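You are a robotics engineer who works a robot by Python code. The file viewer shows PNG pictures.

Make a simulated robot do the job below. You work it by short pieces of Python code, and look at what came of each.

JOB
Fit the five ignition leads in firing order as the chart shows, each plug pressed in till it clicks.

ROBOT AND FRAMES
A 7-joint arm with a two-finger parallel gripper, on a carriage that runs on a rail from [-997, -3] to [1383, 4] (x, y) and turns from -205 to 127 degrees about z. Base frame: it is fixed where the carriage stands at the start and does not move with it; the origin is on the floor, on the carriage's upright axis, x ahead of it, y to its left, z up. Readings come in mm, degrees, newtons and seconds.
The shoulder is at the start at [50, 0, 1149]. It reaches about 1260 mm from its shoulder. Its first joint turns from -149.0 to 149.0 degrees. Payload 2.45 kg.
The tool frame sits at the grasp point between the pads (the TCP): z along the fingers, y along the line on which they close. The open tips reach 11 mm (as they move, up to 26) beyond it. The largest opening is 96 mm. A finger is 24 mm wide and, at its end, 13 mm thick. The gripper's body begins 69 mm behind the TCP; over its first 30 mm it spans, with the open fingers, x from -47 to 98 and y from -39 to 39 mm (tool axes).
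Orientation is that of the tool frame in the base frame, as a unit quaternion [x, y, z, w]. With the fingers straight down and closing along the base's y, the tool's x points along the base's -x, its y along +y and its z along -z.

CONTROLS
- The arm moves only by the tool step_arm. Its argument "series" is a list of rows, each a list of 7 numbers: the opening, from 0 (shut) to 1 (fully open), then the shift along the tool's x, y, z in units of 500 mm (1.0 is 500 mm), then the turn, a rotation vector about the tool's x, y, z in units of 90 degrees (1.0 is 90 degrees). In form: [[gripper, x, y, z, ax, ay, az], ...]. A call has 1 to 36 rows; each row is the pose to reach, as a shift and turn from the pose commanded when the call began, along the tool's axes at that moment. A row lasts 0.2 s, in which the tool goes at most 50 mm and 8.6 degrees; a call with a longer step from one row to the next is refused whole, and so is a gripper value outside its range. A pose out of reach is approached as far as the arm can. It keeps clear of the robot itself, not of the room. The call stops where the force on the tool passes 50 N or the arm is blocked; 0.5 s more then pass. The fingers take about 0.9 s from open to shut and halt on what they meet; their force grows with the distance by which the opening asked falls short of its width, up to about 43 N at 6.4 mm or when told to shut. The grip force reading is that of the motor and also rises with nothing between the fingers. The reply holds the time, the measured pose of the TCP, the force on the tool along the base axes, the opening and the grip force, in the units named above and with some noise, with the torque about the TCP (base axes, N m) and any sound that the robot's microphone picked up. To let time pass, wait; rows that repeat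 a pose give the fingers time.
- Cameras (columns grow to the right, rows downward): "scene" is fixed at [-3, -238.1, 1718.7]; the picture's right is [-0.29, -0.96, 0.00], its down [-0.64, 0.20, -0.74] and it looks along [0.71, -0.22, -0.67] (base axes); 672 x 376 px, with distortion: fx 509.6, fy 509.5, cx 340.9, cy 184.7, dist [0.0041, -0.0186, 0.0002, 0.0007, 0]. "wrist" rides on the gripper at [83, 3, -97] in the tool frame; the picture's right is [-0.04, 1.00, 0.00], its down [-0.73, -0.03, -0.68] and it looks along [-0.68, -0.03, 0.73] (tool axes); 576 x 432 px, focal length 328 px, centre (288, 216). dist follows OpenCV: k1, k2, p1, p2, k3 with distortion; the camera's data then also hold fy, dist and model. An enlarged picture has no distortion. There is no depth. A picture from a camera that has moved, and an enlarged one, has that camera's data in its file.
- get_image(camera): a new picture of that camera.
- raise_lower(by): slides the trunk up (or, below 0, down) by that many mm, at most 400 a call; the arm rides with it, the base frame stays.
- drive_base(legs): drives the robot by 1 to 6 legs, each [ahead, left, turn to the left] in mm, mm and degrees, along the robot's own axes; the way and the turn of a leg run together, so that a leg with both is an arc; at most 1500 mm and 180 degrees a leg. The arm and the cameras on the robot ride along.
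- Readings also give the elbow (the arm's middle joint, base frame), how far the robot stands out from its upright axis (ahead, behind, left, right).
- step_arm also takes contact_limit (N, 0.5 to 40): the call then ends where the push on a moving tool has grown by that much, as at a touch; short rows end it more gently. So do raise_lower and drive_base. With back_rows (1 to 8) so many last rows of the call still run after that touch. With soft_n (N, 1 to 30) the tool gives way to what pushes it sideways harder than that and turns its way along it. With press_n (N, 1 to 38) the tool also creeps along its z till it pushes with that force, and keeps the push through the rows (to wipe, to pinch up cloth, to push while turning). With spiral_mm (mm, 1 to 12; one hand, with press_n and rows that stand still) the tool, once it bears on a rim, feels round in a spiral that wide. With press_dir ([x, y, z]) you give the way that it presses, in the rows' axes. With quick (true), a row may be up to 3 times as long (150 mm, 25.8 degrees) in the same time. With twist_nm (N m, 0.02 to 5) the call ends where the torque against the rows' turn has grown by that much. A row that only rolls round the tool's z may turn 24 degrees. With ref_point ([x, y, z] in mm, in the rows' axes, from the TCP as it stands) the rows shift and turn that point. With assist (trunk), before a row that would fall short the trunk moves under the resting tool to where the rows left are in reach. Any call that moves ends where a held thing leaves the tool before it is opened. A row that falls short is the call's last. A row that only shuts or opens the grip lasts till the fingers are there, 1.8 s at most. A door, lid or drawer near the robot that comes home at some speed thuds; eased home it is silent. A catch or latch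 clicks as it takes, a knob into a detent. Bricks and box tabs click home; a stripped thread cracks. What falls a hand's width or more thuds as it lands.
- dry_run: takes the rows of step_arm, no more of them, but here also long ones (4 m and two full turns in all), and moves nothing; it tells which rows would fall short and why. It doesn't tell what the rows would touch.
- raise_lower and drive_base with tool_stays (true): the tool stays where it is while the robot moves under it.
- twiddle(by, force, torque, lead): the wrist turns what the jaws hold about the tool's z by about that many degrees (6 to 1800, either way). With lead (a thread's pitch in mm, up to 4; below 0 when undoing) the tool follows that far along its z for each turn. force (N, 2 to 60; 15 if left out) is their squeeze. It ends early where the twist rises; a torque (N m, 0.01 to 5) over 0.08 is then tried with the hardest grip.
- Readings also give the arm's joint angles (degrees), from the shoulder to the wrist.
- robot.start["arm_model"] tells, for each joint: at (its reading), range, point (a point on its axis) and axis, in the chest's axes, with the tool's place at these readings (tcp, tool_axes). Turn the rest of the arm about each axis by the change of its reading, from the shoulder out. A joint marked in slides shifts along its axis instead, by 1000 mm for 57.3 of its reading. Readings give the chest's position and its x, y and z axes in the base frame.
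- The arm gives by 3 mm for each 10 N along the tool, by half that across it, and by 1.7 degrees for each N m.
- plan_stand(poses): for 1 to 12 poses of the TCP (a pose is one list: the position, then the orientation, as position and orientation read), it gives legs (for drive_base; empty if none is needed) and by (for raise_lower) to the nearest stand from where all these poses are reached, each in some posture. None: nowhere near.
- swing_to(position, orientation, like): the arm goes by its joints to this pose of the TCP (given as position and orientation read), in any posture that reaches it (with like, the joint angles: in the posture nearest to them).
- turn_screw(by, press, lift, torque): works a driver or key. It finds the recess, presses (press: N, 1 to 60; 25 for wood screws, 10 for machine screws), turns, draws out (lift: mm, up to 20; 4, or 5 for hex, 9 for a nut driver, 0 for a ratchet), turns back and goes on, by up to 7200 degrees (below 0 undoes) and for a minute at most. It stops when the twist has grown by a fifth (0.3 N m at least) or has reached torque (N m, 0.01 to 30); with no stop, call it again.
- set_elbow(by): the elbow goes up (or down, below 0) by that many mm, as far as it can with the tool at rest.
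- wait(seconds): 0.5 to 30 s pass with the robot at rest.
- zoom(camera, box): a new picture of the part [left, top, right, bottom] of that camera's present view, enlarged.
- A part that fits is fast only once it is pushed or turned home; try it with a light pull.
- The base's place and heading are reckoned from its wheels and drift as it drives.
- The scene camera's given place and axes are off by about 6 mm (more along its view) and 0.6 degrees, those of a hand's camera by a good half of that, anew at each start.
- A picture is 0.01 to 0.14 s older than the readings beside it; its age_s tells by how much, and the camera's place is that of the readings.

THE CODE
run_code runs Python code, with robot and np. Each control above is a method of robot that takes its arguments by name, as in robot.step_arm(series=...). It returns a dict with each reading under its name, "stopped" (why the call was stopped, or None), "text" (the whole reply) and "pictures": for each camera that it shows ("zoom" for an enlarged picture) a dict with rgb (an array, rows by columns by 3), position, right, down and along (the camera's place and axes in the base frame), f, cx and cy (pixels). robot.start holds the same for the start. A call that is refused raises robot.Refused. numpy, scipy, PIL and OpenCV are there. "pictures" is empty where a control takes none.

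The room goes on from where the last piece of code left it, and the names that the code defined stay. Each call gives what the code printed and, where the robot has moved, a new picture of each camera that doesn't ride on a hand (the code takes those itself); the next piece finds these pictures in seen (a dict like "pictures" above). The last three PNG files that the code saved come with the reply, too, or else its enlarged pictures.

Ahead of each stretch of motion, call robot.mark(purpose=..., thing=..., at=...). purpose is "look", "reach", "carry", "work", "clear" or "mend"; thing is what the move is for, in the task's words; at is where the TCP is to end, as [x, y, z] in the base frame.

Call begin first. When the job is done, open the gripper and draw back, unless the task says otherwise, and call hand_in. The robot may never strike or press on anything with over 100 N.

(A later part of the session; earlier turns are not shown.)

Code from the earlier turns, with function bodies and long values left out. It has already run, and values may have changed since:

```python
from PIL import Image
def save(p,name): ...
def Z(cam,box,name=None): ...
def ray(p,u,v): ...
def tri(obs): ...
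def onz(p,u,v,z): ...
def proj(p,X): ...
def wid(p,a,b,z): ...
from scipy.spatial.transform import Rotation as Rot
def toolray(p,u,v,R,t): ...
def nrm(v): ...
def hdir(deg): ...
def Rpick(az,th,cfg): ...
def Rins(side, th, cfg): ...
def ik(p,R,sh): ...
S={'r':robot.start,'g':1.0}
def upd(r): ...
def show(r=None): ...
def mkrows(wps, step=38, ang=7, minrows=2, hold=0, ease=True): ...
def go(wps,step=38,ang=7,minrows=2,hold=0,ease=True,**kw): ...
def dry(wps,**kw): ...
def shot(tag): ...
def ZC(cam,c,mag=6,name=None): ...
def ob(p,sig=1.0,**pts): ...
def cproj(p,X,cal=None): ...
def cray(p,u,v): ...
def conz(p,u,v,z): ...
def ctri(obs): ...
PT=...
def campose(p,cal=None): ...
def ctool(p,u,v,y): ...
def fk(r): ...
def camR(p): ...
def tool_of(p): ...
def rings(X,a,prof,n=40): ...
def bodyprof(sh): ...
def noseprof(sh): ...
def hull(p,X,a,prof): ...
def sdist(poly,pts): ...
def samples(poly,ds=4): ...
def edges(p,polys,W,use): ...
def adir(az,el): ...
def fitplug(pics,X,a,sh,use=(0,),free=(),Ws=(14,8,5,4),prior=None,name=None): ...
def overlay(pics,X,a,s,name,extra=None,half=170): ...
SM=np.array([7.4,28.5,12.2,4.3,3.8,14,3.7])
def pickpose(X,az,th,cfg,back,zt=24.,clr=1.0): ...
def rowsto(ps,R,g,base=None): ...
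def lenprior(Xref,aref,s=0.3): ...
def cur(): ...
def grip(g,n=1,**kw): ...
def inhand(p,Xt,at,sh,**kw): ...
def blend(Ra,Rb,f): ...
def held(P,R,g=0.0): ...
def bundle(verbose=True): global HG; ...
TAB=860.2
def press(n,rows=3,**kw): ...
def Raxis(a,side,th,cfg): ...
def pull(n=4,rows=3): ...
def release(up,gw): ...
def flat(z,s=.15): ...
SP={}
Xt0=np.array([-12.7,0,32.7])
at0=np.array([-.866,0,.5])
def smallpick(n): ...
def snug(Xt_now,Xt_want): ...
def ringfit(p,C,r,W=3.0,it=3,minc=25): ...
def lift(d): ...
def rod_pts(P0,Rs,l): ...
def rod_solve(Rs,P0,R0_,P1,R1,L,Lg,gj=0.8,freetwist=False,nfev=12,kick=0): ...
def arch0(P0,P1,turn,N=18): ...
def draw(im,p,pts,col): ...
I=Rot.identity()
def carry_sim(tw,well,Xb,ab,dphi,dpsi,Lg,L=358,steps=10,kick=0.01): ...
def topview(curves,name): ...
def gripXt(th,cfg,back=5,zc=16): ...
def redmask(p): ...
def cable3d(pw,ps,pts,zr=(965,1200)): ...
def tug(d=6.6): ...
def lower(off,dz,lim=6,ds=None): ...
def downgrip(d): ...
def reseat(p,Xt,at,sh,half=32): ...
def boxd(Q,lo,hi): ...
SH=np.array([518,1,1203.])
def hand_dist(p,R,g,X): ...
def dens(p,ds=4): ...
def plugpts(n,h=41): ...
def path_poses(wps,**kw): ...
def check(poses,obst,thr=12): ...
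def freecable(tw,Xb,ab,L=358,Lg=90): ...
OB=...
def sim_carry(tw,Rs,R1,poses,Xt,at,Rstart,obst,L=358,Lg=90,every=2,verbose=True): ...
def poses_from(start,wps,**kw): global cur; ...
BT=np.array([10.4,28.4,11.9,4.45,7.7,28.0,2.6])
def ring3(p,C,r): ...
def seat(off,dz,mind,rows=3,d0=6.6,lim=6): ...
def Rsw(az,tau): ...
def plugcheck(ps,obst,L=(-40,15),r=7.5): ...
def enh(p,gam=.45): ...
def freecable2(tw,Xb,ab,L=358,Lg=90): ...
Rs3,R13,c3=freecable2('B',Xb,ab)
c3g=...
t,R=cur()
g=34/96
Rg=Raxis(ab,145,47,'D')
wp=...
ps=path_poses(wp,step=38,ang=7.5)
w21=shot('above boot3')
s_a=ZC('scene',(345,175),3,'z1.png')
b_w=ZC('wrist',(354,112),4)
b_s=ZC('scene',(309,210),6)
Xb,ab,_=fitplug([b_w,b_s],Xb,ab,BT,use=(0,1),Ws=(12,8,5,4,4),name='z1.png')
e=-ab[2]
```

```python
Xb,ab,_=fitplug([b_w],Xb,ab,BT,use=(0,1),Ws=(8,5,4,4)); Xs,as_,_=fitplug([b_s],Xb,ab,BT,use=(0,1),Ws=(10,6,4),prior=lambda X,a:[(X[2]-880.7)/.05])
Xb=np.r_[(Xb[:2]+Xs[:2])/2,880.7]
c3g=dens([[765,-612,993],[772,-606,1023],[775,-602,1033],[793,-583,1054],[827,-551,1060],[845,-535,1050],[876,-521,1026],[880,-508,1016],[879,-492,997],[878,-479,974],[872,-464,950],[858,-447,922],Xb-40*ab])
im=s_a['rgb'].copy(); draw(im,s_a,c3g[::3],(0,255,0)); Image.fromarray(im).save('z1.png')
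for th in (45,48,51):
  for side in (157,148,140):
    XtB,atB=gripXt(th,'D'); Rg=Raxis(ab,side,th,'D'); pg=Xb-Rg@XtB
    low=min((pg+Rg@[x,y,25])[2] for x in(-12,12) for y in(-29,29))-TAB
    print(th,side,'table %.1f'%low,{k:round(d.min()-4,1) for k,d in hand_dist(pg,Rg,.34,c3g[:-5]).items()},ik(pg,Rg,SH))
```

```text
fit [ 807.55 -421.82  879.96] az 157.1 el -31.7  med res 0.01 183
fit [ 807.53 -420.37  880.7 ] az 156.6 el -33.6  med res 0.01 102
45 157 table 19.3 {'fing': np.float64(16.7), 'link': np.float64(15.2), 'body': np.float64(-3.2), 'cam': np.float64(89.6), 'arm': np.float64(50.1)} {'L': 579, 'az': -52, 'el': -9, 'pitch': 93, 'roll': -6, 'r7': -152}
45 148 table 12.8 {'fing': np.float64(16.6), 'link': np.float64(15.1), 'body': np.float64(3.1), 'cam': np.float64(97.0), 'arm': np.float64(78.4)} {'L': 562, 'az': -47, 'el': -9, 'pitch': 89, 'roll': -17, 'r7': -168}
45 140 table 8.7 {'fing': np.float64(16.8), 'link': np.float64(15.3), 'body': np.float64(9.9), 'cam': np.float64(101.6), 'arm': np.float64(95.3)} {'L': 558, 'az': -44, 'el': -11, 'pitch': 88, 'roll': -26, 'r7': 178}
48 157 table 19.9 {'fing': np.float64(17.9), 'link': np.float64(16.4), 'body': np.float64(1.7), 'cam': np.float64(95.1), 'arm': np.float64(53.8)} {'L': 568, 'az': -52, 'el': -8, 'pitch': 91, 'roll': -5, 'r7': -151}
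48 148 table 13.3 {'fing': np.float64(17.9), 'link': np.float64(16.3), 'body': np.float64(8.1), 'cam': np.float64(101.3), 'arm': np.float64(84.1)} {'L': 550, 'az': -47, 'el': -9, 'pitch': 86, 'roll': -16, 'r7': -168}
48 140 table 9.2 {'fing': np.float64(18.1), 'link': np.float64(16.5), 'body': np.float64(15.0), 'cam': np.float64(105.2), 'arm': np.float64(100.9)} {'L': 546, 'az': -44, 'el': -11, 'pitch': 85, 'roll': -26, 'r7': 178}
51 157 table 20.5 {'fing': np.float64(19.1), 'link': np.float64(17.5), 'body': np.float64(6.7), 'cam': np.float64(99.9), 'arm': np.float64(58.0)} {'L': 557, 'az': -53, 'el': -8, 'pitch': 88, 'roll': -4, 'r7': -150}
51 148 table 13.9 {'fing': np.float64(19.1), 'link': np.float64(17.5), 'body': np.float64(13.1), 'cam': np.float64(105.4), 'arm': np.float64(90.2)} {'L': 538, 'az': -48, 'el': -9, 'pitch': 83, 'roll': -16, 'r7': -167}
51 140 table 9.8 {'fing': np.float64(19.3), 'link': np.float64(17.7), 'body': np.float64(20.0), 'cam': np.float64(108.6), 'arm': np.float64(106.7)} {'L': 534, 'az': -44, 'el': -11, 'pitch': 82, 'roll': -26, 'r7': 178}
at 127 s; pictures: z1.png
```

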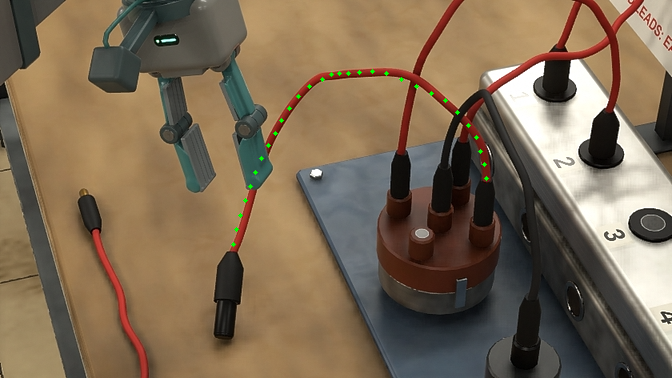

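```python
th=47; XtB,atB=gripXt(th,'D'); Rg=Raxis(ab,143,th,'D'); pg=Xb-Rg@XtB; g=34/96
wp=[(pg-70*Rg[:,2]+Rg[:,0]*10,Rg,g),(pg-30*Rg[:,2],Rg,g)]
check(path_poses(wp+[(pg,Rg,g)],step=30),{**OB,'lead3':(c3g[:-5],4)},25)
robot.mark(purpose='reach',thing='red lead 3, plug boot',at=pg.tolist())
go(wp,step=28,hold=1)
m_w=ZC('wrist',(290,120),2.5)
Xa,aa=inhand(m_w,XtB+[0,0,30],atB,BT,use=(0,1),Ws=(20,12,8,5,4),name='z1.png')
if np.linalg.norm(Xa-XtB-[0,0,30])<6:
    t,R=cur(); go([(t+R@(Xa-XtB),R,g)],step=14)
    n_w=ZC('wrist',(290,130),2.2)
    Xt,at=inhand(n_w,XtB,aa,BT,use=(0,1),Ws=(14,10,6,4))
    if np.linalg.norm(Xt-XtB)<3.5: grip(0.0)
    h=ZC('wrist',(290,130),2.2); Image.fromarray(np.hstack([n_w['rgb'],h['rgb']])).save('z2.png')
```

```text
rows 7 {('lead3', 'fing'): (17.3, 5), ('lead3', 'link'): (16.4, 6), ('lead3', 'body'): (10.7, 6)}
minL 532 maxpitch 98 minpitch 86
t: 128.5 | position: [837.9, -417.8, 932.4] | orientation: [0.325, 0.925, -0.153, -0.127] | force: [0.0, -0.3, 0.6] | moment: [0.02, 0.01, 0.01] | width: 33.9 | finger_force: 0.1 | joint angles: [44.1, 82.6, 2.5, 2.5, -22.1, -89.1, -3.4] | stopped: None
   > joints allow a turn about the tool's z of: [170.0, -160.0]
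fit [ 807.66 -422.15  881.7 ] az 156.8 el -31.4  med res 0.02 203
in tool [13.66 -0.29 59.74] [ 0.74 -0.    0.68] theta 47.5 lateral -0.1
t: 130.1 | position: [829.7, -426.3, 904.7] | orientation: [0.325, 0.925, -0.153, -0.126] | force: [-0.1, -0.8, -0.9] | moment: [-0.01, 0.02, 0.03] | width: 33.9 | finger_force: 0.0 | joint angles: [45.4, 79.7, 2.6, 2.6, -22.3, -85.9, -3.4] | stopped: None
   > joints allow a turn about the tool's z of: [170.0, -160.0]
fit [ 807.19 -422.6   881.43] az 156.6 el -31.2  med res 0.01 186
in tool [15.91  0.18 29.09] [ 0.74 -0.    0.67] theta 47.8 lateral -0.1
t: 131.0 | position: [829.7, -426.4, 904.6] | orientation: [0.325, 0.925, -0.153, -0.126] | force: [-0.2, 0.7, 0.6] | moment: [0.0, -0.05, 0.0] | width: 20.5 | finger_force: 43.1 | joint angles: [45.4, 79.7, 2.6, 2.6, -22.3, -85.9, -3.4] | stopped: None
   > mean force: [0.12, -0.22, 0.01]
   > joints allow a turn about the tool's z of: [170.0, -160.0]
at 131 s; pictures: scene, z1.png, z2.png
```

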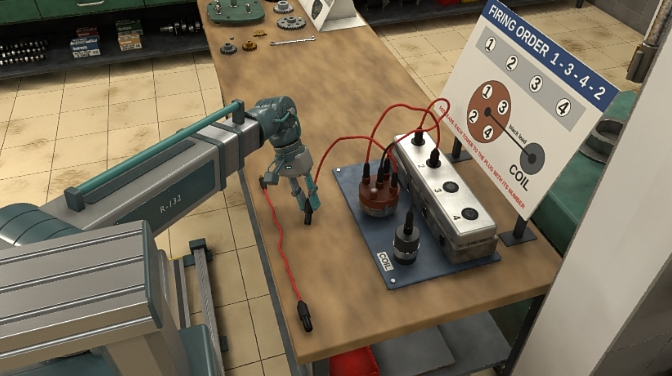

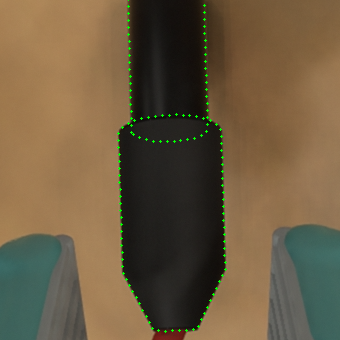

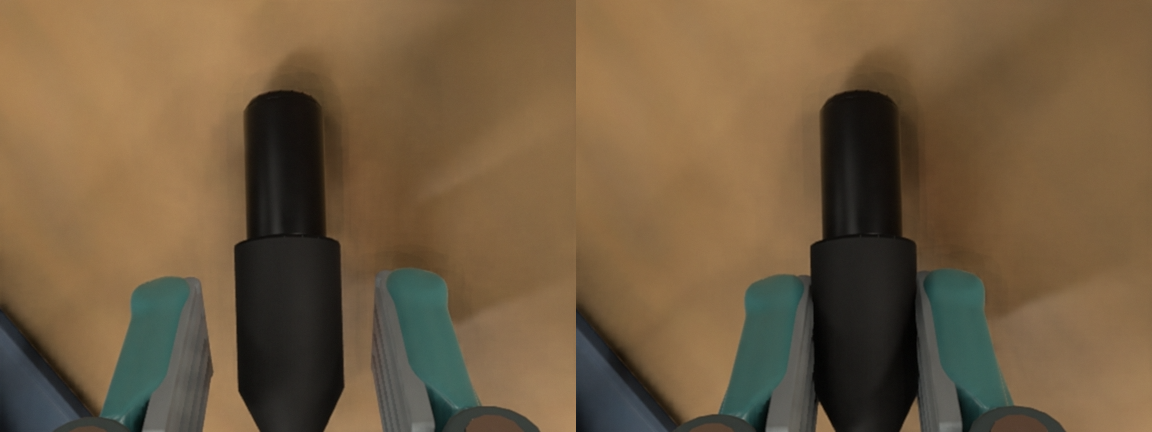

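```python
Xt[1]=0.1; at[1]=0; at=nrm(at); th=np.degrees(np.arctan2(at[0],at[2]))
t,Rg=cur(); P0=t+Rg@Xt; Rf=Rins(178,th,'D')
wp=[held(P0+[-40,-15,55],blend(Rg,Rf,.1)),held([660,-490,1045],blend(Rg,Rf,.42)),held([612,-592,1116],blend(Rg,Rf,.8)),held([635,-690,1085],Rf),held(PT['w3']+[-22,2,46],Rf),held(PT['w3']+[0,0,36],Rf)]
ps=path_poses(wp,step=32); check(ps+[(ps[-1][0]-[0,0,36],Rf,.22)],OB,20); plugcheck(ps,OB,(-40,28),10); dry(wp)
Rs_,cs3=sim_carry('B',Rs3,R13,[(p,R,.22) for p,R,g in ps+[(ps[-1][0]-[0,0,36],Rf,.22)]],Xt,at,Rg,OB)
```

```text
rows 23 {('cover', 'fing'): (8.5, 22), ('cover', 'cam'): (18.9, 22)}
minL 458 maxpitch 95 minpitch 82
plug {'cover': (2.8, 21)}
would fall short: row 6, 7, 8 (row 6: joint 3, 4 at its end (1 is at the shoulder); short by 38.0 mm and 5.0 degrees; another posture of the arm reaches the last pose; with assist the robot looks for a place from which the rows are in reach)
{('cover', 'plug'): (-7.7, 22), ('arch2', 'cable'): (-6.1, 8), ('w2', 'cable'): (6.7, 22)} max chord 217.0
at 131 s; pictures: scene
```

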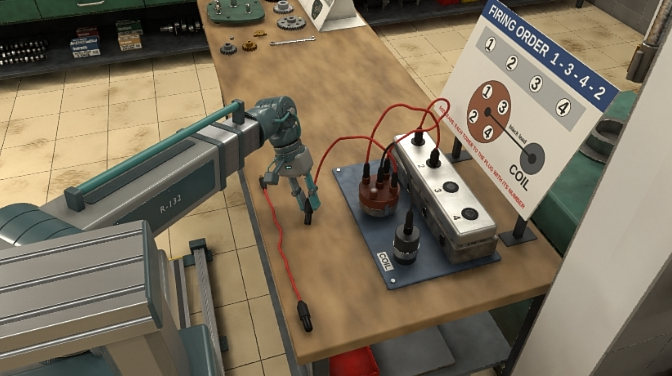

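```python
wp=[held(P0+[-25,-22,55],blend(Rg,Rf,.1)),held([675,-520,1062],blend(Rg,Rf,.45)),held([614,-598,1118],blend(Rg,Rf,.8)),held([635,-690,1085],Rf),held(PT['w3']+[-22,2,46],Rf),held(PT['w3']+[0,0,36],Rf)]
ps=path_poses(wp,step=32); check(ps,OB,20); plugcheck(ps,OB,(-40,28),10)
r=robot.dry_run(series=mkrows(wp,step=32,ang=6.5)); print(r['text'])
```

```text
rows 21 {}
minL 487 maxpitch 95 minpitch 83
plug {'K': (24.6, 10), 'cover': (2.8, 20)}
every row is in reach
at 131 s; pictures: scene
```

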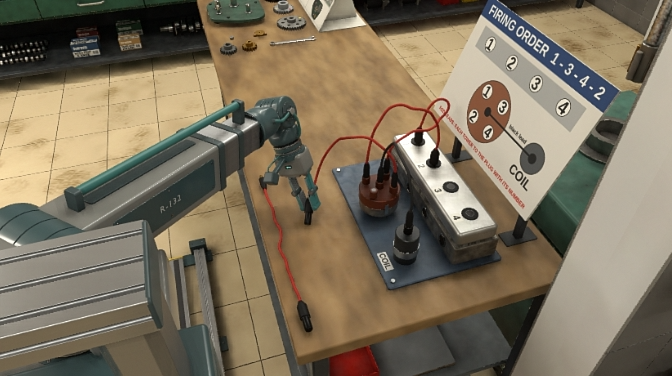

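```python
robot.mark(purpose='carry',thing='red lead 3, boot to plug 3',at=wp[-1][0].tolist())
go(wp,step=32,ang=6.5,hold=1)
w22=shot('over w3'); save(w22,'w.png'); d_w=ZC('wrist',(290,110),2.2); r_w=ZC('wrist',(287,60),6)
t,R=tool_of(r_w); P=t+R@Xt
overlay([d_w],P,R@at,BT,'z1.png',extra=[PT['w3']],half=215)
H=ring3(r_w,PT['w3'],8.8); print('shoulder',P,R@at,'off',H-P); tc,Rc=cur(); print('model off',PT['w3']-(tc+Rc@Xt))
```

```text
t: 136.0 | position: [704.3, -726.8, 1027.3] | orientation: [0.018, 0.914, -0.01, 0.405] | force: [-1.1, 1.2, 0.2] | moment: [-0.01, 0.0, -0.01] | width: 20.5 | finger_force: 42.4 | joint angles: [88.4, 87.7, 7.5, 7.5, 47.8, -85.3, -89.0] | stopped: None
   > joints allow a turn about the tool's z of: [260.0, -80.0]
ring [ 714.79 -727.73  960.68] n 72 r 8.80 res 0.05
ring3 [ 714.97 -727.73  960.59] 146 res 0.31
shoulder [ 715.   -726.52  996.58] [-0. -0. -1.] off [ -0.04  -1.21 -35.99]
model off [  0.11  -0.59 -35.54]
at 136 s; pictures: scene, w.png, z1.png
```

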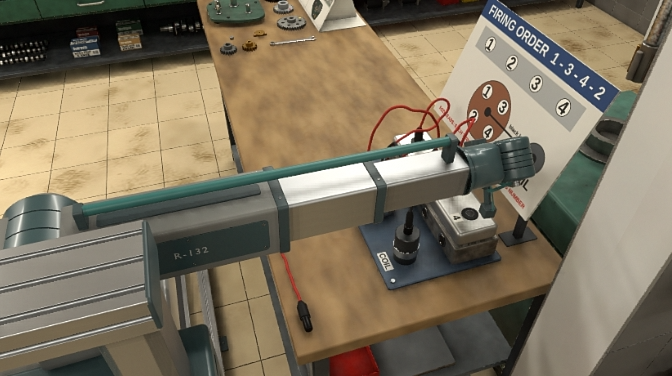

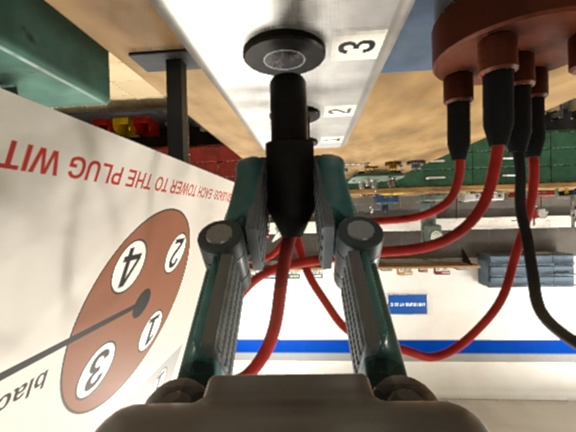

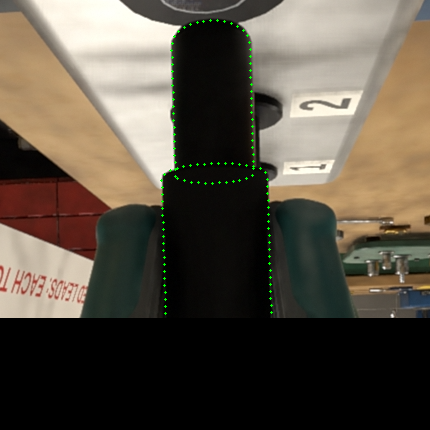

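```python
t,R=cur()
robot.mark(purpose='work',thing='red lead 3, boot onto plug 3',at=(t+[0,-1,-36]).tolist())
ok=seat([0,-1.0],34.5,21,rows=5,d0=7.2,lim=7)
w23=shot('w3 in'); save(w23,'w.png'); f_w3=ZC('wrist',(290,140),6); Image.fromarray(enh(f_w3)).save('z1.png')
```

```text
t: 139.5 | position: [704.4, -727.9, 1000.5] | orientation: [0.017, 0.914, -0.009, 0.406] | force: [1.9, -1.0, -0.2] | moment: [-0.05, -0.09, -0.03] | width: 20.5 | finger_force: 42.9 | joint angles: [88.4, 85.5, 7.6, 7.6, 48.1, -83.8, -90.7] | stopped: stopped in row 14: the force on the tool changed by as much as was asked; the commanded pose now lies on the row's line, as far along as the tool got
   > joints allow a turn about the tool's z of: [260.0, -80.0]
moved [ -0.54  -1.26 -26.83] shoulder [ 714.6  -728.22  969.4 ]
t: 141.0 | position: [704.4, -727.3, 990.8] | orientation: [0.016, 0.913, -0.01, 0.408] | force: [1.2, -1.2, 9.5] | moment: [-0.04, -0.12, -0.05] | width: 20.5 | finger_force: 42.8 | joint angles: [88.4, 84.6, 7.6, 7.6, 48.5, -83.2, -91.4] | stopped: None
   > mean force: [0.58, -1.51, 7.82]
   > joints allow a turn about the tool's z of: [260.0, -80.0]
   > heard: snap
moved [ 0.41  0.86 -9.67] shoulder [ 715.19 -727.42  959.8 ]
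t: 141.6 | position: [704.9, -727.4, 990.9] | orientation: [0.017, 0.914, -0.01, 0.404] | force: [-0.8, -1.2, -4.7] | moment: [-0.09, -0.01, -0.02] | width: 20.5 | finger_force: 43.1 | joint angles: [88.3, 84.8, 7.6, 7.6, 48.0, -83.2, -91.1] | stopped: None
   > joints allow a turn about the tool's z of: [260.0, -80.0]
moved [ 0.45 -0.58  0.37] shoulder [ 715.37 -727.98  960.07]
at 142 s; pictures: scene, w.png, z1.png
```

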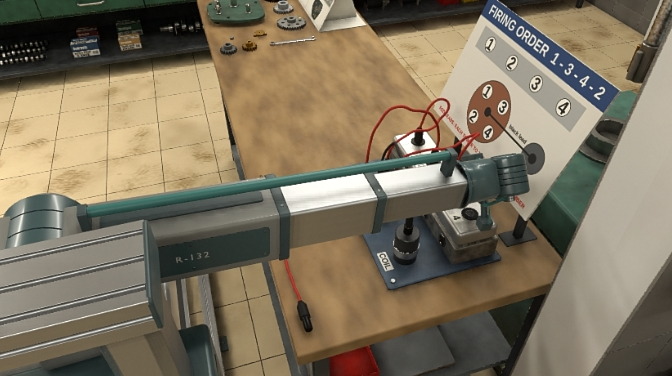

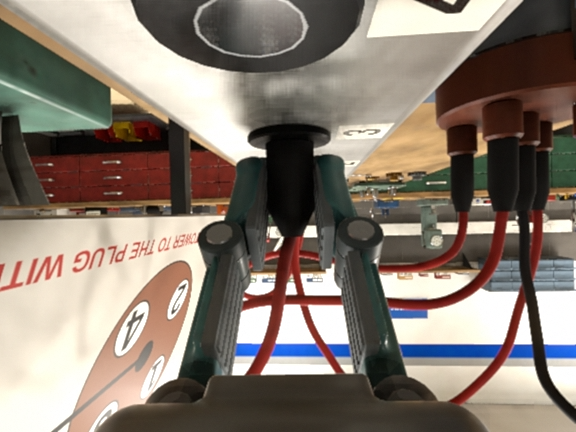

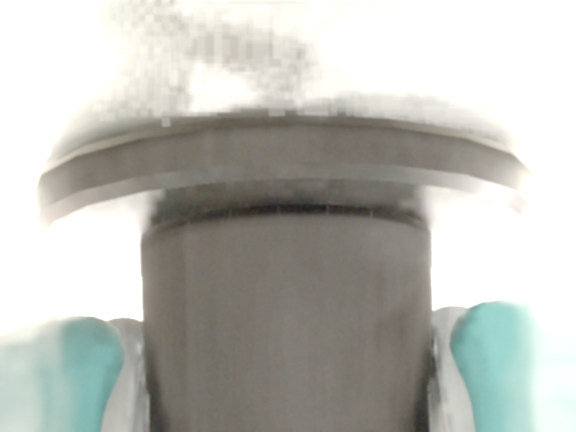

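```python
w21['tool']=tool_of(w21); fitplug([w21],*SP['L1'],SM,prior=flat(867.6),Ws=(5,4,3))
t,R=cur()
robot.mark(purpose='clear',thing='red lead 3, boot',at=(t-45*R[:,2]).tolist())
release(-2.0,33)
v3=ZC('wrist',(290,140),6)
OB['arch3']=(dens(cs3[-1]),4); OB['w3']=(plugpts('w3'),10.5)
pg,Rg=smallpick('L1'); t,R=cur(); g=27/96
wp=[(t-44*R[:,2],R,33/96),(np.array([655,-690,1110.]),blend(R,Rg,.3),30/96),(np.array([700,-585,1158.]),blend(R,Rg,.6),28/96),(np.array([865,-425,1060.]),blend(R,Rg,1),g),(pg+[-4,-8,46],Rg,g),(pg+[0,0,16],Rg,g)]
check(path_poses(wp,step=38),OB,25); r=robot.dry_run(series=mkrows(wp,step=38)); print(r['text'])
```

```text
fit [ 973.32 -341.79  867.59] az 0.0 el -0.0  med res 0.14 28
t: 142.5 | position: [704.0, -725.8, 993.7] | orientation: [0.018, 0.914, -0.005, 0.405] | force: [-0.2, 0.2, -0.3] | moment: [-0.02, -0.02, 0.03] | width: 33.4 | finger_force: 0.1 | joint angles: [88.3, 84.8, 7.6, 7.6, 48.0, -83.6, -90.8] | stopped: None
   > joints allow a turn about the tool's z of: [260.0, -80.0]
rows 21 {('K', 'fing'): (19.4, 6), ('cover', 'fing'): (17.7, 0), ('arch3', 'fing'): (12.2, 0), ('arch3', 'link'): (21.7, 0), ('w3', 'fing'): (5.1, 0), ('w3', 'link'): (23.5, 0)}
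minL 477 maxpitch 96 minpitch 58
every row is in reach
at 143 s; pictures: scene, 604_zoom.png
```

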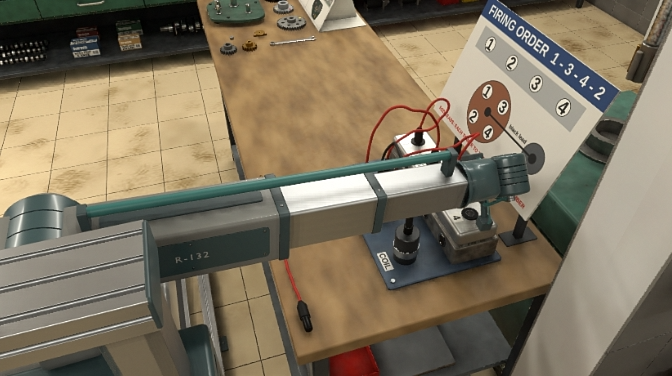

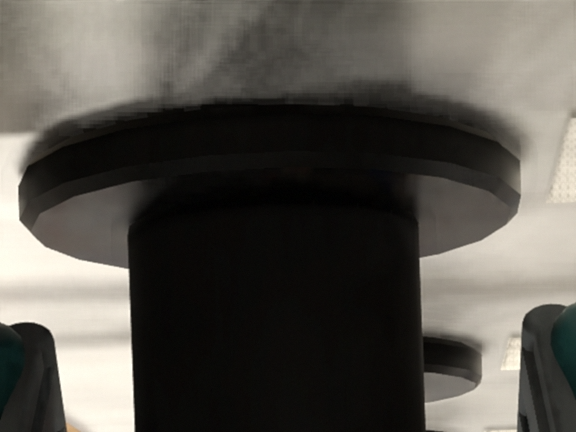

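```python
robot.mark(purpose='reach',thing='red lead 4, small plug',at=pg.tolist())
go(wp,step=38,hold=1)
w24=shot('L1'); save(w24,'w.png'); n_w=ZC('wrist',(290,150),3)
Xa,aa=inhand(n_w,Xt0+Rg.T@[0,0,-16],at0,SM,Ws=(20,10,6,4)); d=Rg@(Xa-Xt0); print(d)
s_a=ZC('scene',(410,160),3,'z2.png')
if np.linalg.norm(d-[0,0,-16])<5:
    downgrip(d+[0,0,-.2])
    h=ZC('wrist',(290,170),3); at=at0.copy(); Xt=reseat(h,Xt0.copy(),at,SM); Xt[1]=0
    t,R=tool_of(h); overlay([h],t+R@Xt,R@at,SM,'z1.png')
    t,R=cur(); P0=t+R@Xt; Rf=Rsw(70,60)
    wp=[held(P0+[-4,-12,42],Rsw(4,-22)),held([905,-455,965],Rsw(28,12)),held([815,-515,985],Rsw(58,48)),held(PT['A']+[5,14,26],Rf),held(PT['A']+[0,0,22],Rf)]
    ps=path_poses(wp,step=30,ang=6.5); check(ps+[(ps[-1][0]-[0,0,22],Rf,.27)],OB,25); plugcheck(ps,OB); dry(wp,step=30,ang=6.5)
```

```text
t: 147.3 | position: [945.4, -341.7, 902.3] | orientation: [-0.002, 0.966, 0.0, 0.259] | force: [0.4, -0.3, -0.8] | moment: [0.03, 0.02, 0.0] | width: 26.7 | finger_force: 0.1 | joint angles: [47.5, 76.4, 0.6, 0.6, 25.7, -57.7, -57.7] | stopped: None
   > joints allow a turn about the tool's z of: [230.0, -110.0]
fit [ 973.63 -341.62  868.17] az 0.3 el -0.1  med res 0.03 100
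in tool [-6.67  0.09 43.48] [-0.87  0.    0.5 ] theta -60.0 lateral 0.1
[  0.17   0.09 -12.35]
t: 148.9 | position: [945.2, -342.4, 890.2] | orientation: [-0.003, 0.966, 0.001, 0.258] | force: [0.5, -1.1, -0.4] | moment: [0.01, 0.01, 0.02] | width: 13.9 | finger_force: 42.3 | joint angles: [47.5, 74.9, 0.7, 0.7, 26.1, -56.5, -58.4] | stopped: None
   > joints allow a turn about the tool's z of: [230.0, -110.0]
fit [ 973.14 -342.54  868.68] az 0.1 el -0.1  med res 0.61 20
reseat [-12.94   0.02  32.51]
rows 22 {('K', 'fing'): (14.4, 21), ('cen', 'fing'): (2.7, 21), ('C', 'fing'): (12.6, 21), ('C', 'link'): (9.7, 21), ('cap', 'fing'): (21.9, 21), ('arch2', 'fing'): (16.2, 21), ('arch2', 'link'): (11.1, 21)}
minL 488 maxpitch 94 minpitch 58
plug {'C': (24.6, 17), 'K': (22.4, 20), 'cen': (19.7, 20), 'cap': (22.6, 20)}
every row is in reach
at 149 s; pictures: scene, w.png, z2.png, z1.png
```

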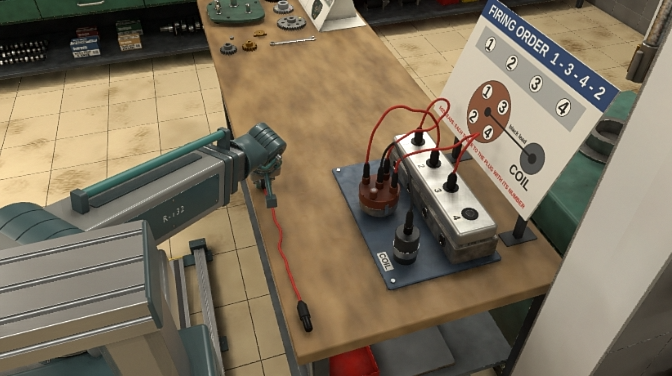

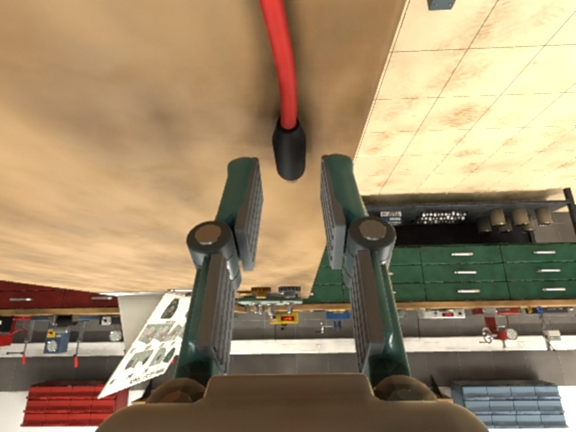

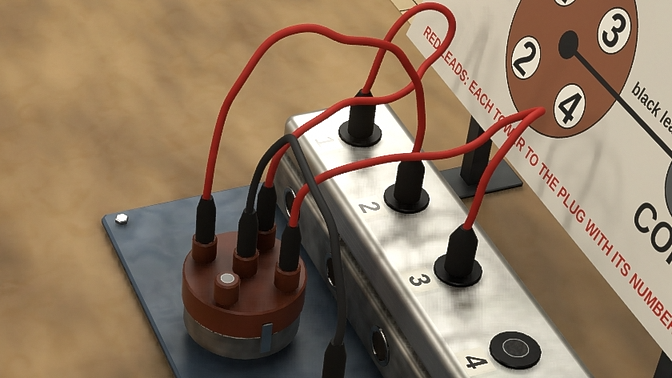

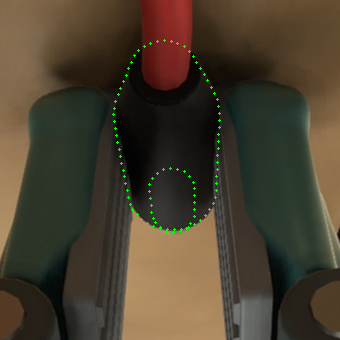

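```python
for sd in (76,73,70):
    Rf=Rsw(sd,60)
    wp=[held(P0+[-4,-12,42],Rsw(4,-22)),held([905,-455,965],Rsw(28,12)),held([815,-522,985],Rsw(60,48)),held(PT['A']+[5,12,26],Rf),held(PT['A']+[0,0,22],Rf)]
    txt=robot.dry_run(series=mkrows(wp,step=30,ang=6.5))['text']; print(sd,txt)
    if txt.startswith('every'): break
ps=path_poses(wp,step=30,ang=6.5); check(ps+[(ps[-1][0]-[0,0,22],Rf,.26)],OB,25); plugcheck(ps,OB)
robot.mark(purpose='carry',thing='red lead 4, small plug to tower 4',at=wp[-1][0].tolist())
go(wp,step=30,ang=6.5,hold=1)
w25=shot('overA'); save(w25,'w.png'); d_w=ZC('wrist',(290,185),3); d_s=ZC('scene',(372,180),6)
d_w['tool']=tool_of(d_w); t,R=d_w['tool']
overlay([d_w,d_s],t+R@Xt,R@at,SM,'z1.png',extra=[PT['A']])
P=t+R@Xt; H=ringfit(d_w,PT['A'],4.8); print('shoulder',P,R@at,'off',H-P)
```

```text
76 every row is in reach
rows 22 {('K', 'fing'): (15.8, 21), ('cen', 'fing'): (5.0, 21), ('C', 'fing'): (14.7, 21), ('C', 'link'): (14.2, 21), ('cap', 'fing'): (22.8, 21), ('arch2', 'fing'): (16.3, 17), ('arch2', 'link'): (15.8, 21)}
minL 471 maxpitch 94 minpitch 52
plug {'C': (20.1, 17), 'arch2': (20.3, 16), 'K': (22.4, 20), 'cen': (19.7, 20), 'cap': (22.6, 20)}
t: 153.8 | position: [770.2, -540.9, 1001.8] | orientation: [-0.533, 0.682, -0.308, -0.394] | force: [0.5, -0.1, -1.2] | moment: [0.01, -0.04, 0.0] | width: 13.9 | finger_force: 42.9 | joint angles: [50.9, 78.8, 0.4, 0.4, -60.7, -52.9, -99.0] | stopped: None
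   > joints allow a turn about the tool's z of: [270.0, -70.0]
ring [ 764.03 -563.09  952.76] n 41 r 4.80 res 0.05
shoulder [ 764.36 -562.11  975.3 ] [-0.  0. -1.] off [ -0.33  -0.98 -22.55]
at 154 s; pictures: scene, w.png, z1.png
```

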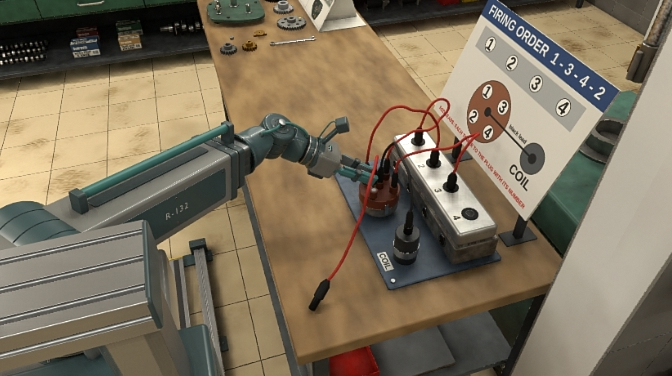

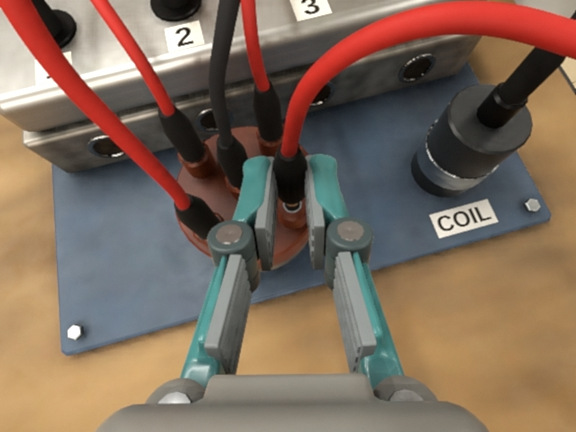

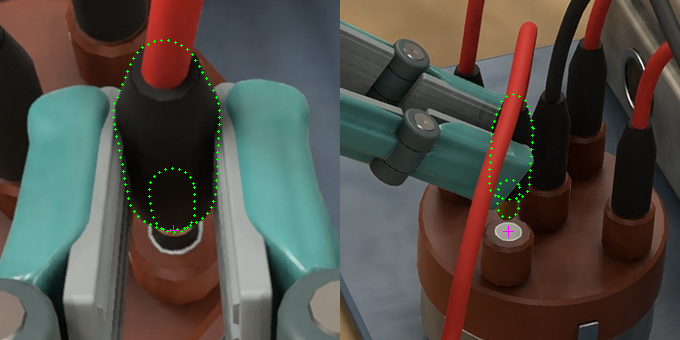

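```python
t,R=cur()
robot.mark(purpose='work',thing='red lead 4, small plug into tower 4',at=(t+[-.3,-1,-22.5]).tolist())
ok=seat([-.3,-1.0],21,13,rows=3,d0=6.0,lim=7)
f_s=ZC('scene',(372,180),6,'z1.png'); b_s=ZC('scene',(320,294),6)
X=conz(b_s,325,205,880); 
Xb,ab,_=fitplug([b_s],X,adir(132,-30),BT,use=(0,1),Ws=(30,20,12,8,5,4),name='z2.png',prior=lambda X,a:[(X[2]+25.4*a[2]-5.1*np.sqrt(1-a[2]**2)-2.6-TAB)/.1])
```

```text
t: 156.3 | position: [768.3, -540.5, 984.8] | orientation: [-0.533, 0.682, -0.31, -0.395] | force: [-0.5, 0.1, 0.7] | moment: [-0.04, 0.0, 0.0] | width: 13.9 | finger_force: 43.0 | joint angles: [50.9, 76.6, 0.6, 0.6, -62.6, -51.7, -96.2] | stopped: stopped in row 8: the force on the tool changed by as much as was asked; the commanded pose now lies on the row's line, as far along as the tool got
   > joints allow a turn about the tool's z of: [270.0, -70.0]
moved [ -1.49  -0.33 -17.1 ] shoulder [ 763.27 -562.49  957.72]
t: 157.2 | position: [769.7, -540.8, 979.6] | orientation: [-0.531, 0.68, -0.313, -0.398] | force: [0.3, -1.5, 8.6] | moment: [-0.25, 0.0, 0.01] | width: 13.9 | finger_force: 42.9 | joint angles: [50.9, 75.8, 0.6, 0.6, -63.8, -51.2, -94.8] | stopped: None
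   > mean force: [0.82, -1.22, 7.51]
   > joints allow a turn about the tool's z of: [260.0, -70.0]
   > heard: snap
moved [ 1.13  0.16 -5.29] shoulder [ 764.39 -562.59  952.64]
t: 158.0 | position: [769.3, -541.8, 978.9] | orientation: [-0.533, 0.683, -0.308, -0.393] | force: [-0.3, -0.1, -7.5] | moment: [0.17, -0.05, -0.01] | width: 13.9 | finger_force: 42.8 | joint angles: [51.0, 76.3, 0.6, 0.6, -62.2, -51.6, -96.3] | stopped: None
   > joints allow a turn about the tool's z of: [260.0, -70.0]
moved [-0.43 -1.16 -0.71] shoulder [ 763.97 -563.29  951.59]
fit [ 569.92 -381.33  882.06] az 111.5 el -36.7  med res 0.02 123
at 158 s; pictures: scene, z1.png, z2.png
```

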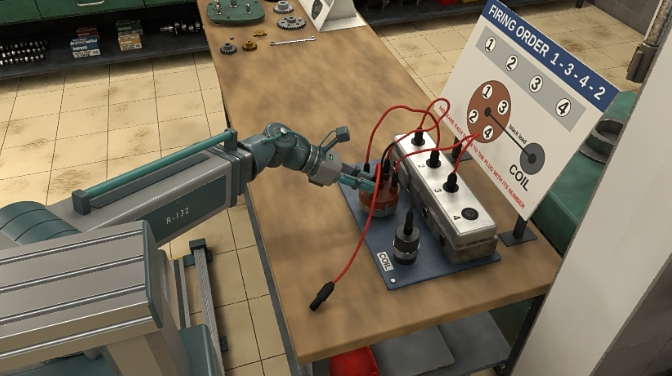

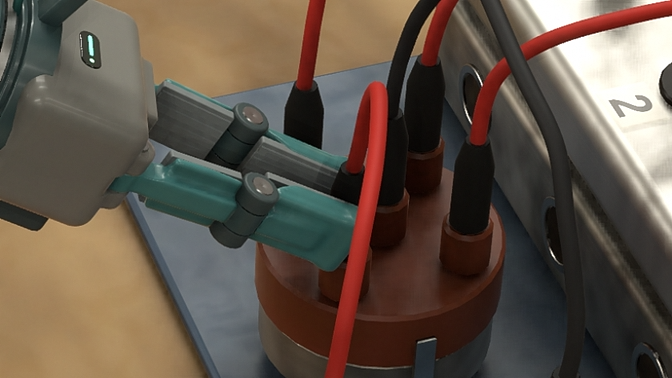

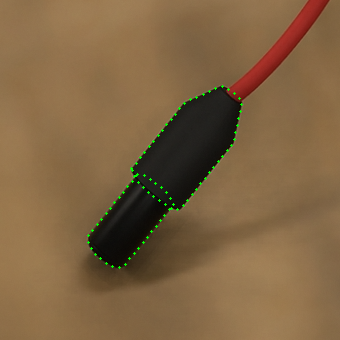

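```python
Rs4,R14,c4=freecable2('A',Xb,ab)
zz=Z('scene',[290,130,490,320]); zz['cam']='scene'; im=zz['rgb'].copy(); draw(im,zz,c4,(0,255,0)); draw(im,zz,cs3[-1],(0,255,255)); Image.fromarray(im).save('z1.png')
c4g=dens(c4); OB['A']=(plugpts('A'),7.5)
for th in (40,44):
  for side in (122,130,138):
    XtB,atB=gripXt(th,'D'); Rg=Raxis(ab,side,th,'D'); pg=Xb-Rg@XtB
    low=min((pg+Rg@[x,y,25])[2] for x in(-12,12) for y in(-29,29))-TAB
    print(th,side,'table %.1f'%low,{k:round(float(d.min()-4),1) for k,d in hand_dist(pg,Rg,.35,c4g[:-5]).items()},ik(pg,Rg,SH),ik(pg-35*Rg[:,2],Rg,SH)['L'])
th=43; XtB,atB=gripXt(th,'D'); Rg=Raxis(ab,132,th,'D'); pg=Xb-Rg@XtB; t,R=cur(); g=34/96
Rw=Rsw(74,48)
wp=[(t+hdir(76)*24+[0,0,14],Rw,25/96),(np.array([775,-490,1040.]),blend(Rw,Rg,.3),28/96),(np.array([690,-440,1065.]),blend(Rw,Rg,.72),g),(pg-105*Rg[:,2]+[45,22,10],blend(Rw,Rg,.96),g),(pg-35*Rg[:,2],Rg,g)]
S['g']=25/96; ps=path_poses(wp,step=32); check(ps,{**OB,'lead4':(c4g,4)},25); dry(wp,step=32); S['g']=0
print([l['L'] for l in (ik(p,R,SH) for p,R,g in ps)])
```

```text
40 122 table 15.7 {'fing': 18.3, 'link': 16.9, 'body': 23.2, 'cam': 104.2, 'arm': 100.6} {'L': 477, 'az': -85, 'el': -11, 'pitch': 96, 'roll': 6, 'r7': -151} 482
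40 130 table 12.2 {'fing': 17.9, 'link': 16.5, 'body': 20.4, 'cam': 103.5, 'arm': 97.6} {'L': 494, 'az': -88, 'el': -11, 'pitch': 100, 'roll': 12, 'r7': -140} 502
40 138 table 9.9 {'fing': 17.6, 'link': 16.2, 'body': 17.7, 'cam': 102.6, 'arm': 94.2} {'L': 513, 'az': -90, 'el': -12, 'pitch': 105, 'roll': 16, 'r7': -130} 523
44 122 table 16.5 {'fing': 19.8, 'link': 18.3, 'body': 29.5, 'cam': 107.4, 'arm': 113.2} {'L': 463, 'az': -86, 'el': -11, 'pitch': 93, 'roll': 8, 'r7': -150} 466
44 130 table 13.0 {'fing': 19.4, 'link': 17.9, 'body': 26.9, 'cam': 106.9, 'arm': 109.6} {'L': 482, 'az': -90, 'el': -11, 'pitch': 98, 'roll': 14, 'r7': -139} 488
44 138 table 10.7 {'fing': 19.1, 'link': 17.6, 'body': 24.2, 'cam': 106.4, 'arm': 105.9} {'L': 503, 'az': -92, 'el': -13, 'pitch': 103, 'roll': 18, 'r7': -130} 512
rows 25 {('K', 'fing'): (18.7, 0), ('cen', 'fing'): (9.8, 0), ('C', 'fing'): (14.9, 0), ('C', 'link'): (17.8, 0), ('arch2', 'fing'): (19.0, 0), ('arch2', 'link'): (18.7, 0), ('A', 'fing'): (4.6, 0), ('lead4', 'fing'): (13.1, 0)}
minL 477 maxpitch 112 minpitch 53
every row is in reach
[480, 477, 480, 489, 499, 510, 521, 531, 540, 546, 549, 549, 547, 544, 539, 534, 528, 521, 511, 502, 497, 494, 494, 496, 497]
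at 158 s; pictures: scene, z1.png
```

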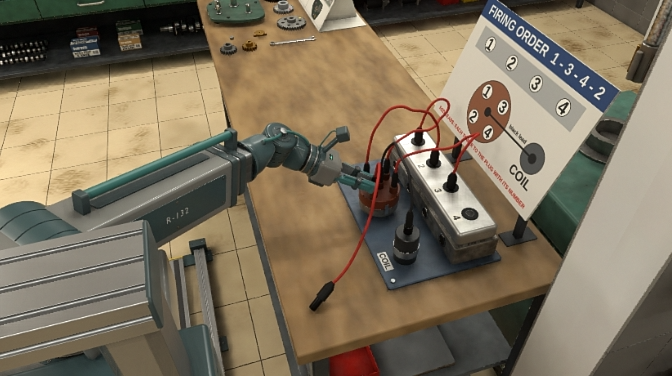

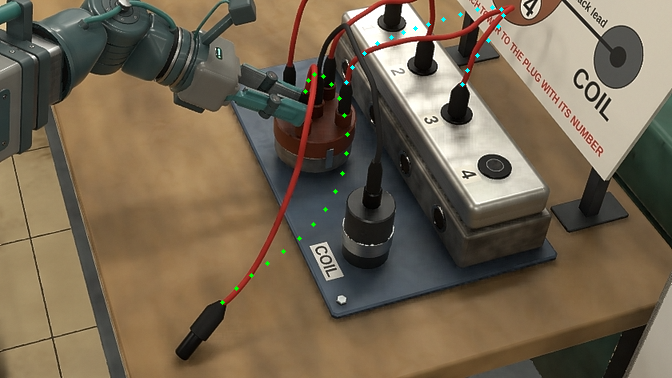

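```python
w26=shot('A in'); w26['cam']='wrist'; save(w26,'w.png')
m=redmask(w26); pts=[]
for u in (300,320,350,390,430,470,510,550,572):
    col=np.where(m[:135,u])[0]
    if len(col): pts.append((u,float(np.median(col))))
cable3d(w26,zz,pts,zr=(900,1150))
P0=PT['A']+[0,0,40.7];P1=Xb-ab*40.4
im=zz['rgb'].copy()
for L,col in ((358,(0,255,0)),(335,(0,255,255))):
  for Lg in (90,130):
    Rs,R1=arch0(P0,P1,np.arccos(ab[2])); z=R1.apply([0,0,1]); c=np.cross(z,ab); R1=Rot.from_rotvec(nrm(c)*np.arctan2(np.linalg.norm(c),z@ab))*R1
    for tw in (-90,90):
        Rs_,p=rod_solve(Rs,P0,I,P1,Rot.from_rotvec(ab*np.radians(tw))*R1,L,Lg,nfev=30); 
        if Lg==90: draw(im,zz,p,col if tw<0 else (col[1],col[0],col[2])); print(L,tw,p[::3].round(0).tolist())
Image.fromarray(im).save('z1.png')
```

```text
(300, 101.5) [[765.0, -544.0, 1050.0], [758.0, -569.0, 1013.0]]
(320, 61.5) [[761.0, -543.0, 1059.0], [753.0, -566.0, 1033.0]]
(350, 32.5) [[757.0, -542.0, 1066.0], [746.0, -564.0, 1042.0]]
(390, 11.0) [[753.0, -540.0, 1069.0], [739.0, -561.0, 1048.0]]
(430, 3.0) [[748.0, -538.0, 1071.0], [733.0, -557.0, 1052.0]]
(572, 1.0) [[708.0, -548.0, 1053.0]]
358 -90 [[764.0, -563.0, 993.0], [732.0, -570.0, 1039.0], [674.0, -572.0, 1033.0], [631.0, -554.0, 997.0], [607.0, -515.0, 960.0], [595.0, -463.0, 933.0], [582.0, -411.0, 906.0]]
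358 90 [[764.0, -563.0, 993.0], [744.0, -556.0, 1047.0], [692.0, -535.0, 1063.0], [644.0, -513.0, 1035.0], [615.0, -489.0, 990.0], [597.0, -455.0, 944.0], [582.0, -411.0, 906.0]]
335 -90 [[764.0, -563.0, 993.0], [734.0, -561.0, 1037.0], [681.0, -552.0, 1035.0], [639.0, -532.0, 1004.0], [613.0, -499.0, 968.0], [597.0, -456.0, 936.0], [582.0, -411.0, 906.0]]
335 90 [[764.0, -563.0, 993.0], [746.0, -549.0, 1042.0], [703.0, -518.0, 1052.0], [661.0, -493.0, 1025.0], [629.0, -474.0, 984.0], [602.0, -449.0, 942.0], [582.0, -411.0, 906.0]]
at 158 s; pictures: w.png, z1.png
```

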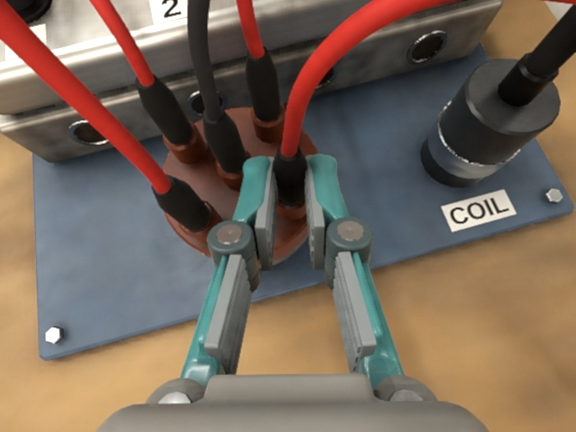

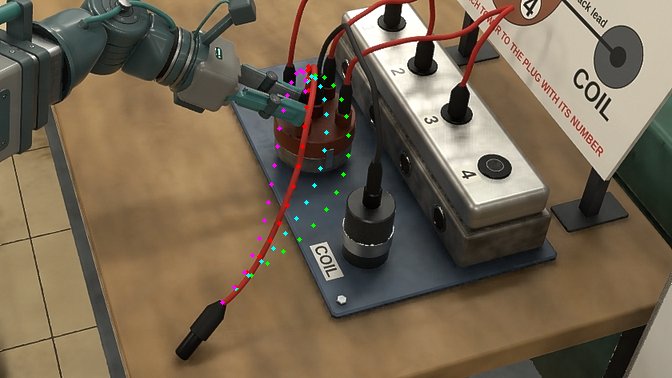

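```python
R14=Rot.from_rotvec(ab*np.radians(90))*R1; Rs4,c4=rod_solve(Rs,P0,I,P1,R14,358,90,nfev=30); c4g=dens(c4)
t,R=cur()
robot.mark(purpose='clear',thing='red lead 4, small plug',at=(t+hdir(76)*24+[0,0,14]).tolist())
release(-2.0,25)
t,R=cur()
wp=[(t+hdir(76)*24+[0,0,14],Rw,25/96),(np.array([778,-485,1040.]),blend(Rw,Rg,.3),28/96),(np.array([690,-432,1068.]),blend(Rw,Rg,.72),g),(pg-105*Rg[:,2]+[45,26,12],blend(Rw,Rg,.96),g),(pg-35*Rg[:,2],Rg,g)]
ps=path_poses(wp+[(pg,Rg,g)],step=32); check(ps,{**OB,'lead4':(c4g[:-5],4)},25); txt=robot.dry_run(series=mkrows(wp,step=32))['text']; print(txt)
```

```text
t: 158.9 | position: [769.6, -541.1, 980.6] | orientation: [-0.532, 0.682, -0.309, -0.395] | force: [1.1, -0.4, 0.2] | moment: [0.0, 0.0, -0.01] | width: 24.9 | finger_force: 0.1 | joint angles: [51.0, 76.2, 0.6, 0.6, -62.7, -51.5, -95.9] | stopped: None
   > joints allow a turn about the tool's z of: [260.0, -70.0]
rows 27 {('K', 'fing'): (17.5, 0), ('cen', 'fing'): (9.8, 0), ('C', 'fing'): (14.6, 0), ('C', 'link'): (18.6, 0), ('arch2', 'fing'): (18.5, 0), ('arch2', 'link'): (18.8, 0), ('A', 'fing'): (4.9, 0), ('lead4', 'fing'): (12.2, 0), ('lead4', 'link'): (18.3, 26), ('lead4', 'body'): (14.0, 26)}
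minL 477 maxpitch 113 minpitch 53
every row is in reach
at 159 s; pictures: scene
```

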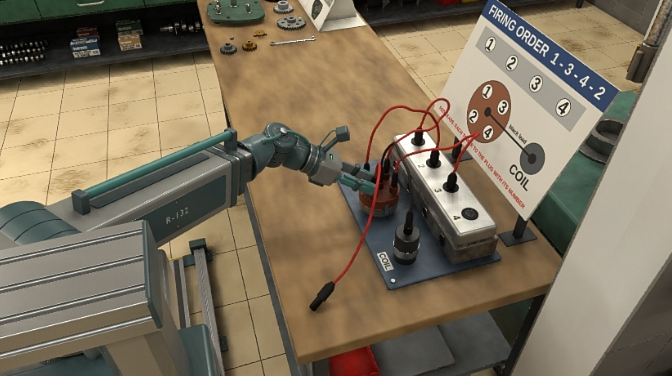

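```python
robot.mark(purpose='reach',thing='red lead 4, plug boot',at=pg.tolist())
go(wp,step=32,ang=7.2,hold=1)
w27=shot('pre boot4'); save(w27,'w.png'); m_w=ZC('wrist',(290,120),2.5)
Xa,aa=inhand(m_w,XtB+[0,0,35],atB,BT,use=(0,1),Ws=(20,12,8,5,4),name='z1.png')
if np.linalg.norm(Xa-XtB-[0,0,35])<6 and abs(aa[1])<.06:
    t,R=cur(); go([(t+R@(Xa-XtB),R,g)],step=14)
    n_w=ZC('wrist',(290,130),2.2)
    Xt,at=inhand(n_w,XtB,aa,BT,use=(0,1),Ws=(14,10,6,4))
    if np.linalg.norm(Xt-XtB)<3.5: grip(0.0)
    h=ZC('wrist',(290,130),2.2); Image.fromarray(np.hstack([n_w['rgb'],h['rgb']])).save('z2.png')
```

```text
t: 164.8 | position: [561.6, -415.0, 937.6] | orientation: [0.386, 0.895, 0.218, 0.045] | force: [-0.1, -0.5, -0.1] | moment: [-0.03, -0.01, 0.0] | width: 33.5 | finger_force: 0.1 | joint angles: [91.6, 82.0, 1.1, 1.1, 14.4, -103.4, -43.9] | stopped: None
   > joints allow a turn about the tool's z of: [210.0, -120.0]
fit [ 569.43 -382.46  883.29] az 110.8 el -36.2  med res 0.05 190
in tool [12.14  1.08 64.56] [0.69 0.01 0.73] theta 43.3 lateral 0.7
t: 166.4 | position: [572.9, -402.4, 909.1] | orientation: [0.386, 0.895, 0.218, 0.045] | force: [0.1, 0.4, -0.6] | moment: [0.01, 0.0, 0.0] | width: 33.5 | finger_force: 0.0 | joint angles: [90.3, 78.3, 0.9, 0.9, 14.6, -99.5, -43.6] | stopped: None
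   > joints allow a turn about the tool's z of: [210.0, -120.0]
fit [ 569.72 -382.3   882.92] az 111.3 el -36.0  med res 0.02 178
in tool [13.51 -0.76 30.39] [0.69 0.01 0.72] theta 43.6 lateral 0.7
t: 167.4 | position: [572.9, -402.4, 909.2] | orientation: [0.386, 0.895, 0.218, 0.045] | force: [0.5, 0.2, -0.6] | moment: [-0.03, 0.0, -0.01] | width: 20.3 | finger_force: 42.4 | joint angles: [90.3, 78.3, 0.9, 0.9, 14.6, -99.6, -43.6] | stopped: None
   > mean force: [0.17, -0.01, -0.05]
   > joints allow a turn about the tool's z of: [210.0, -120.0]
at 167 s; pictures: scene, w.png, z1.png, z2.png
```

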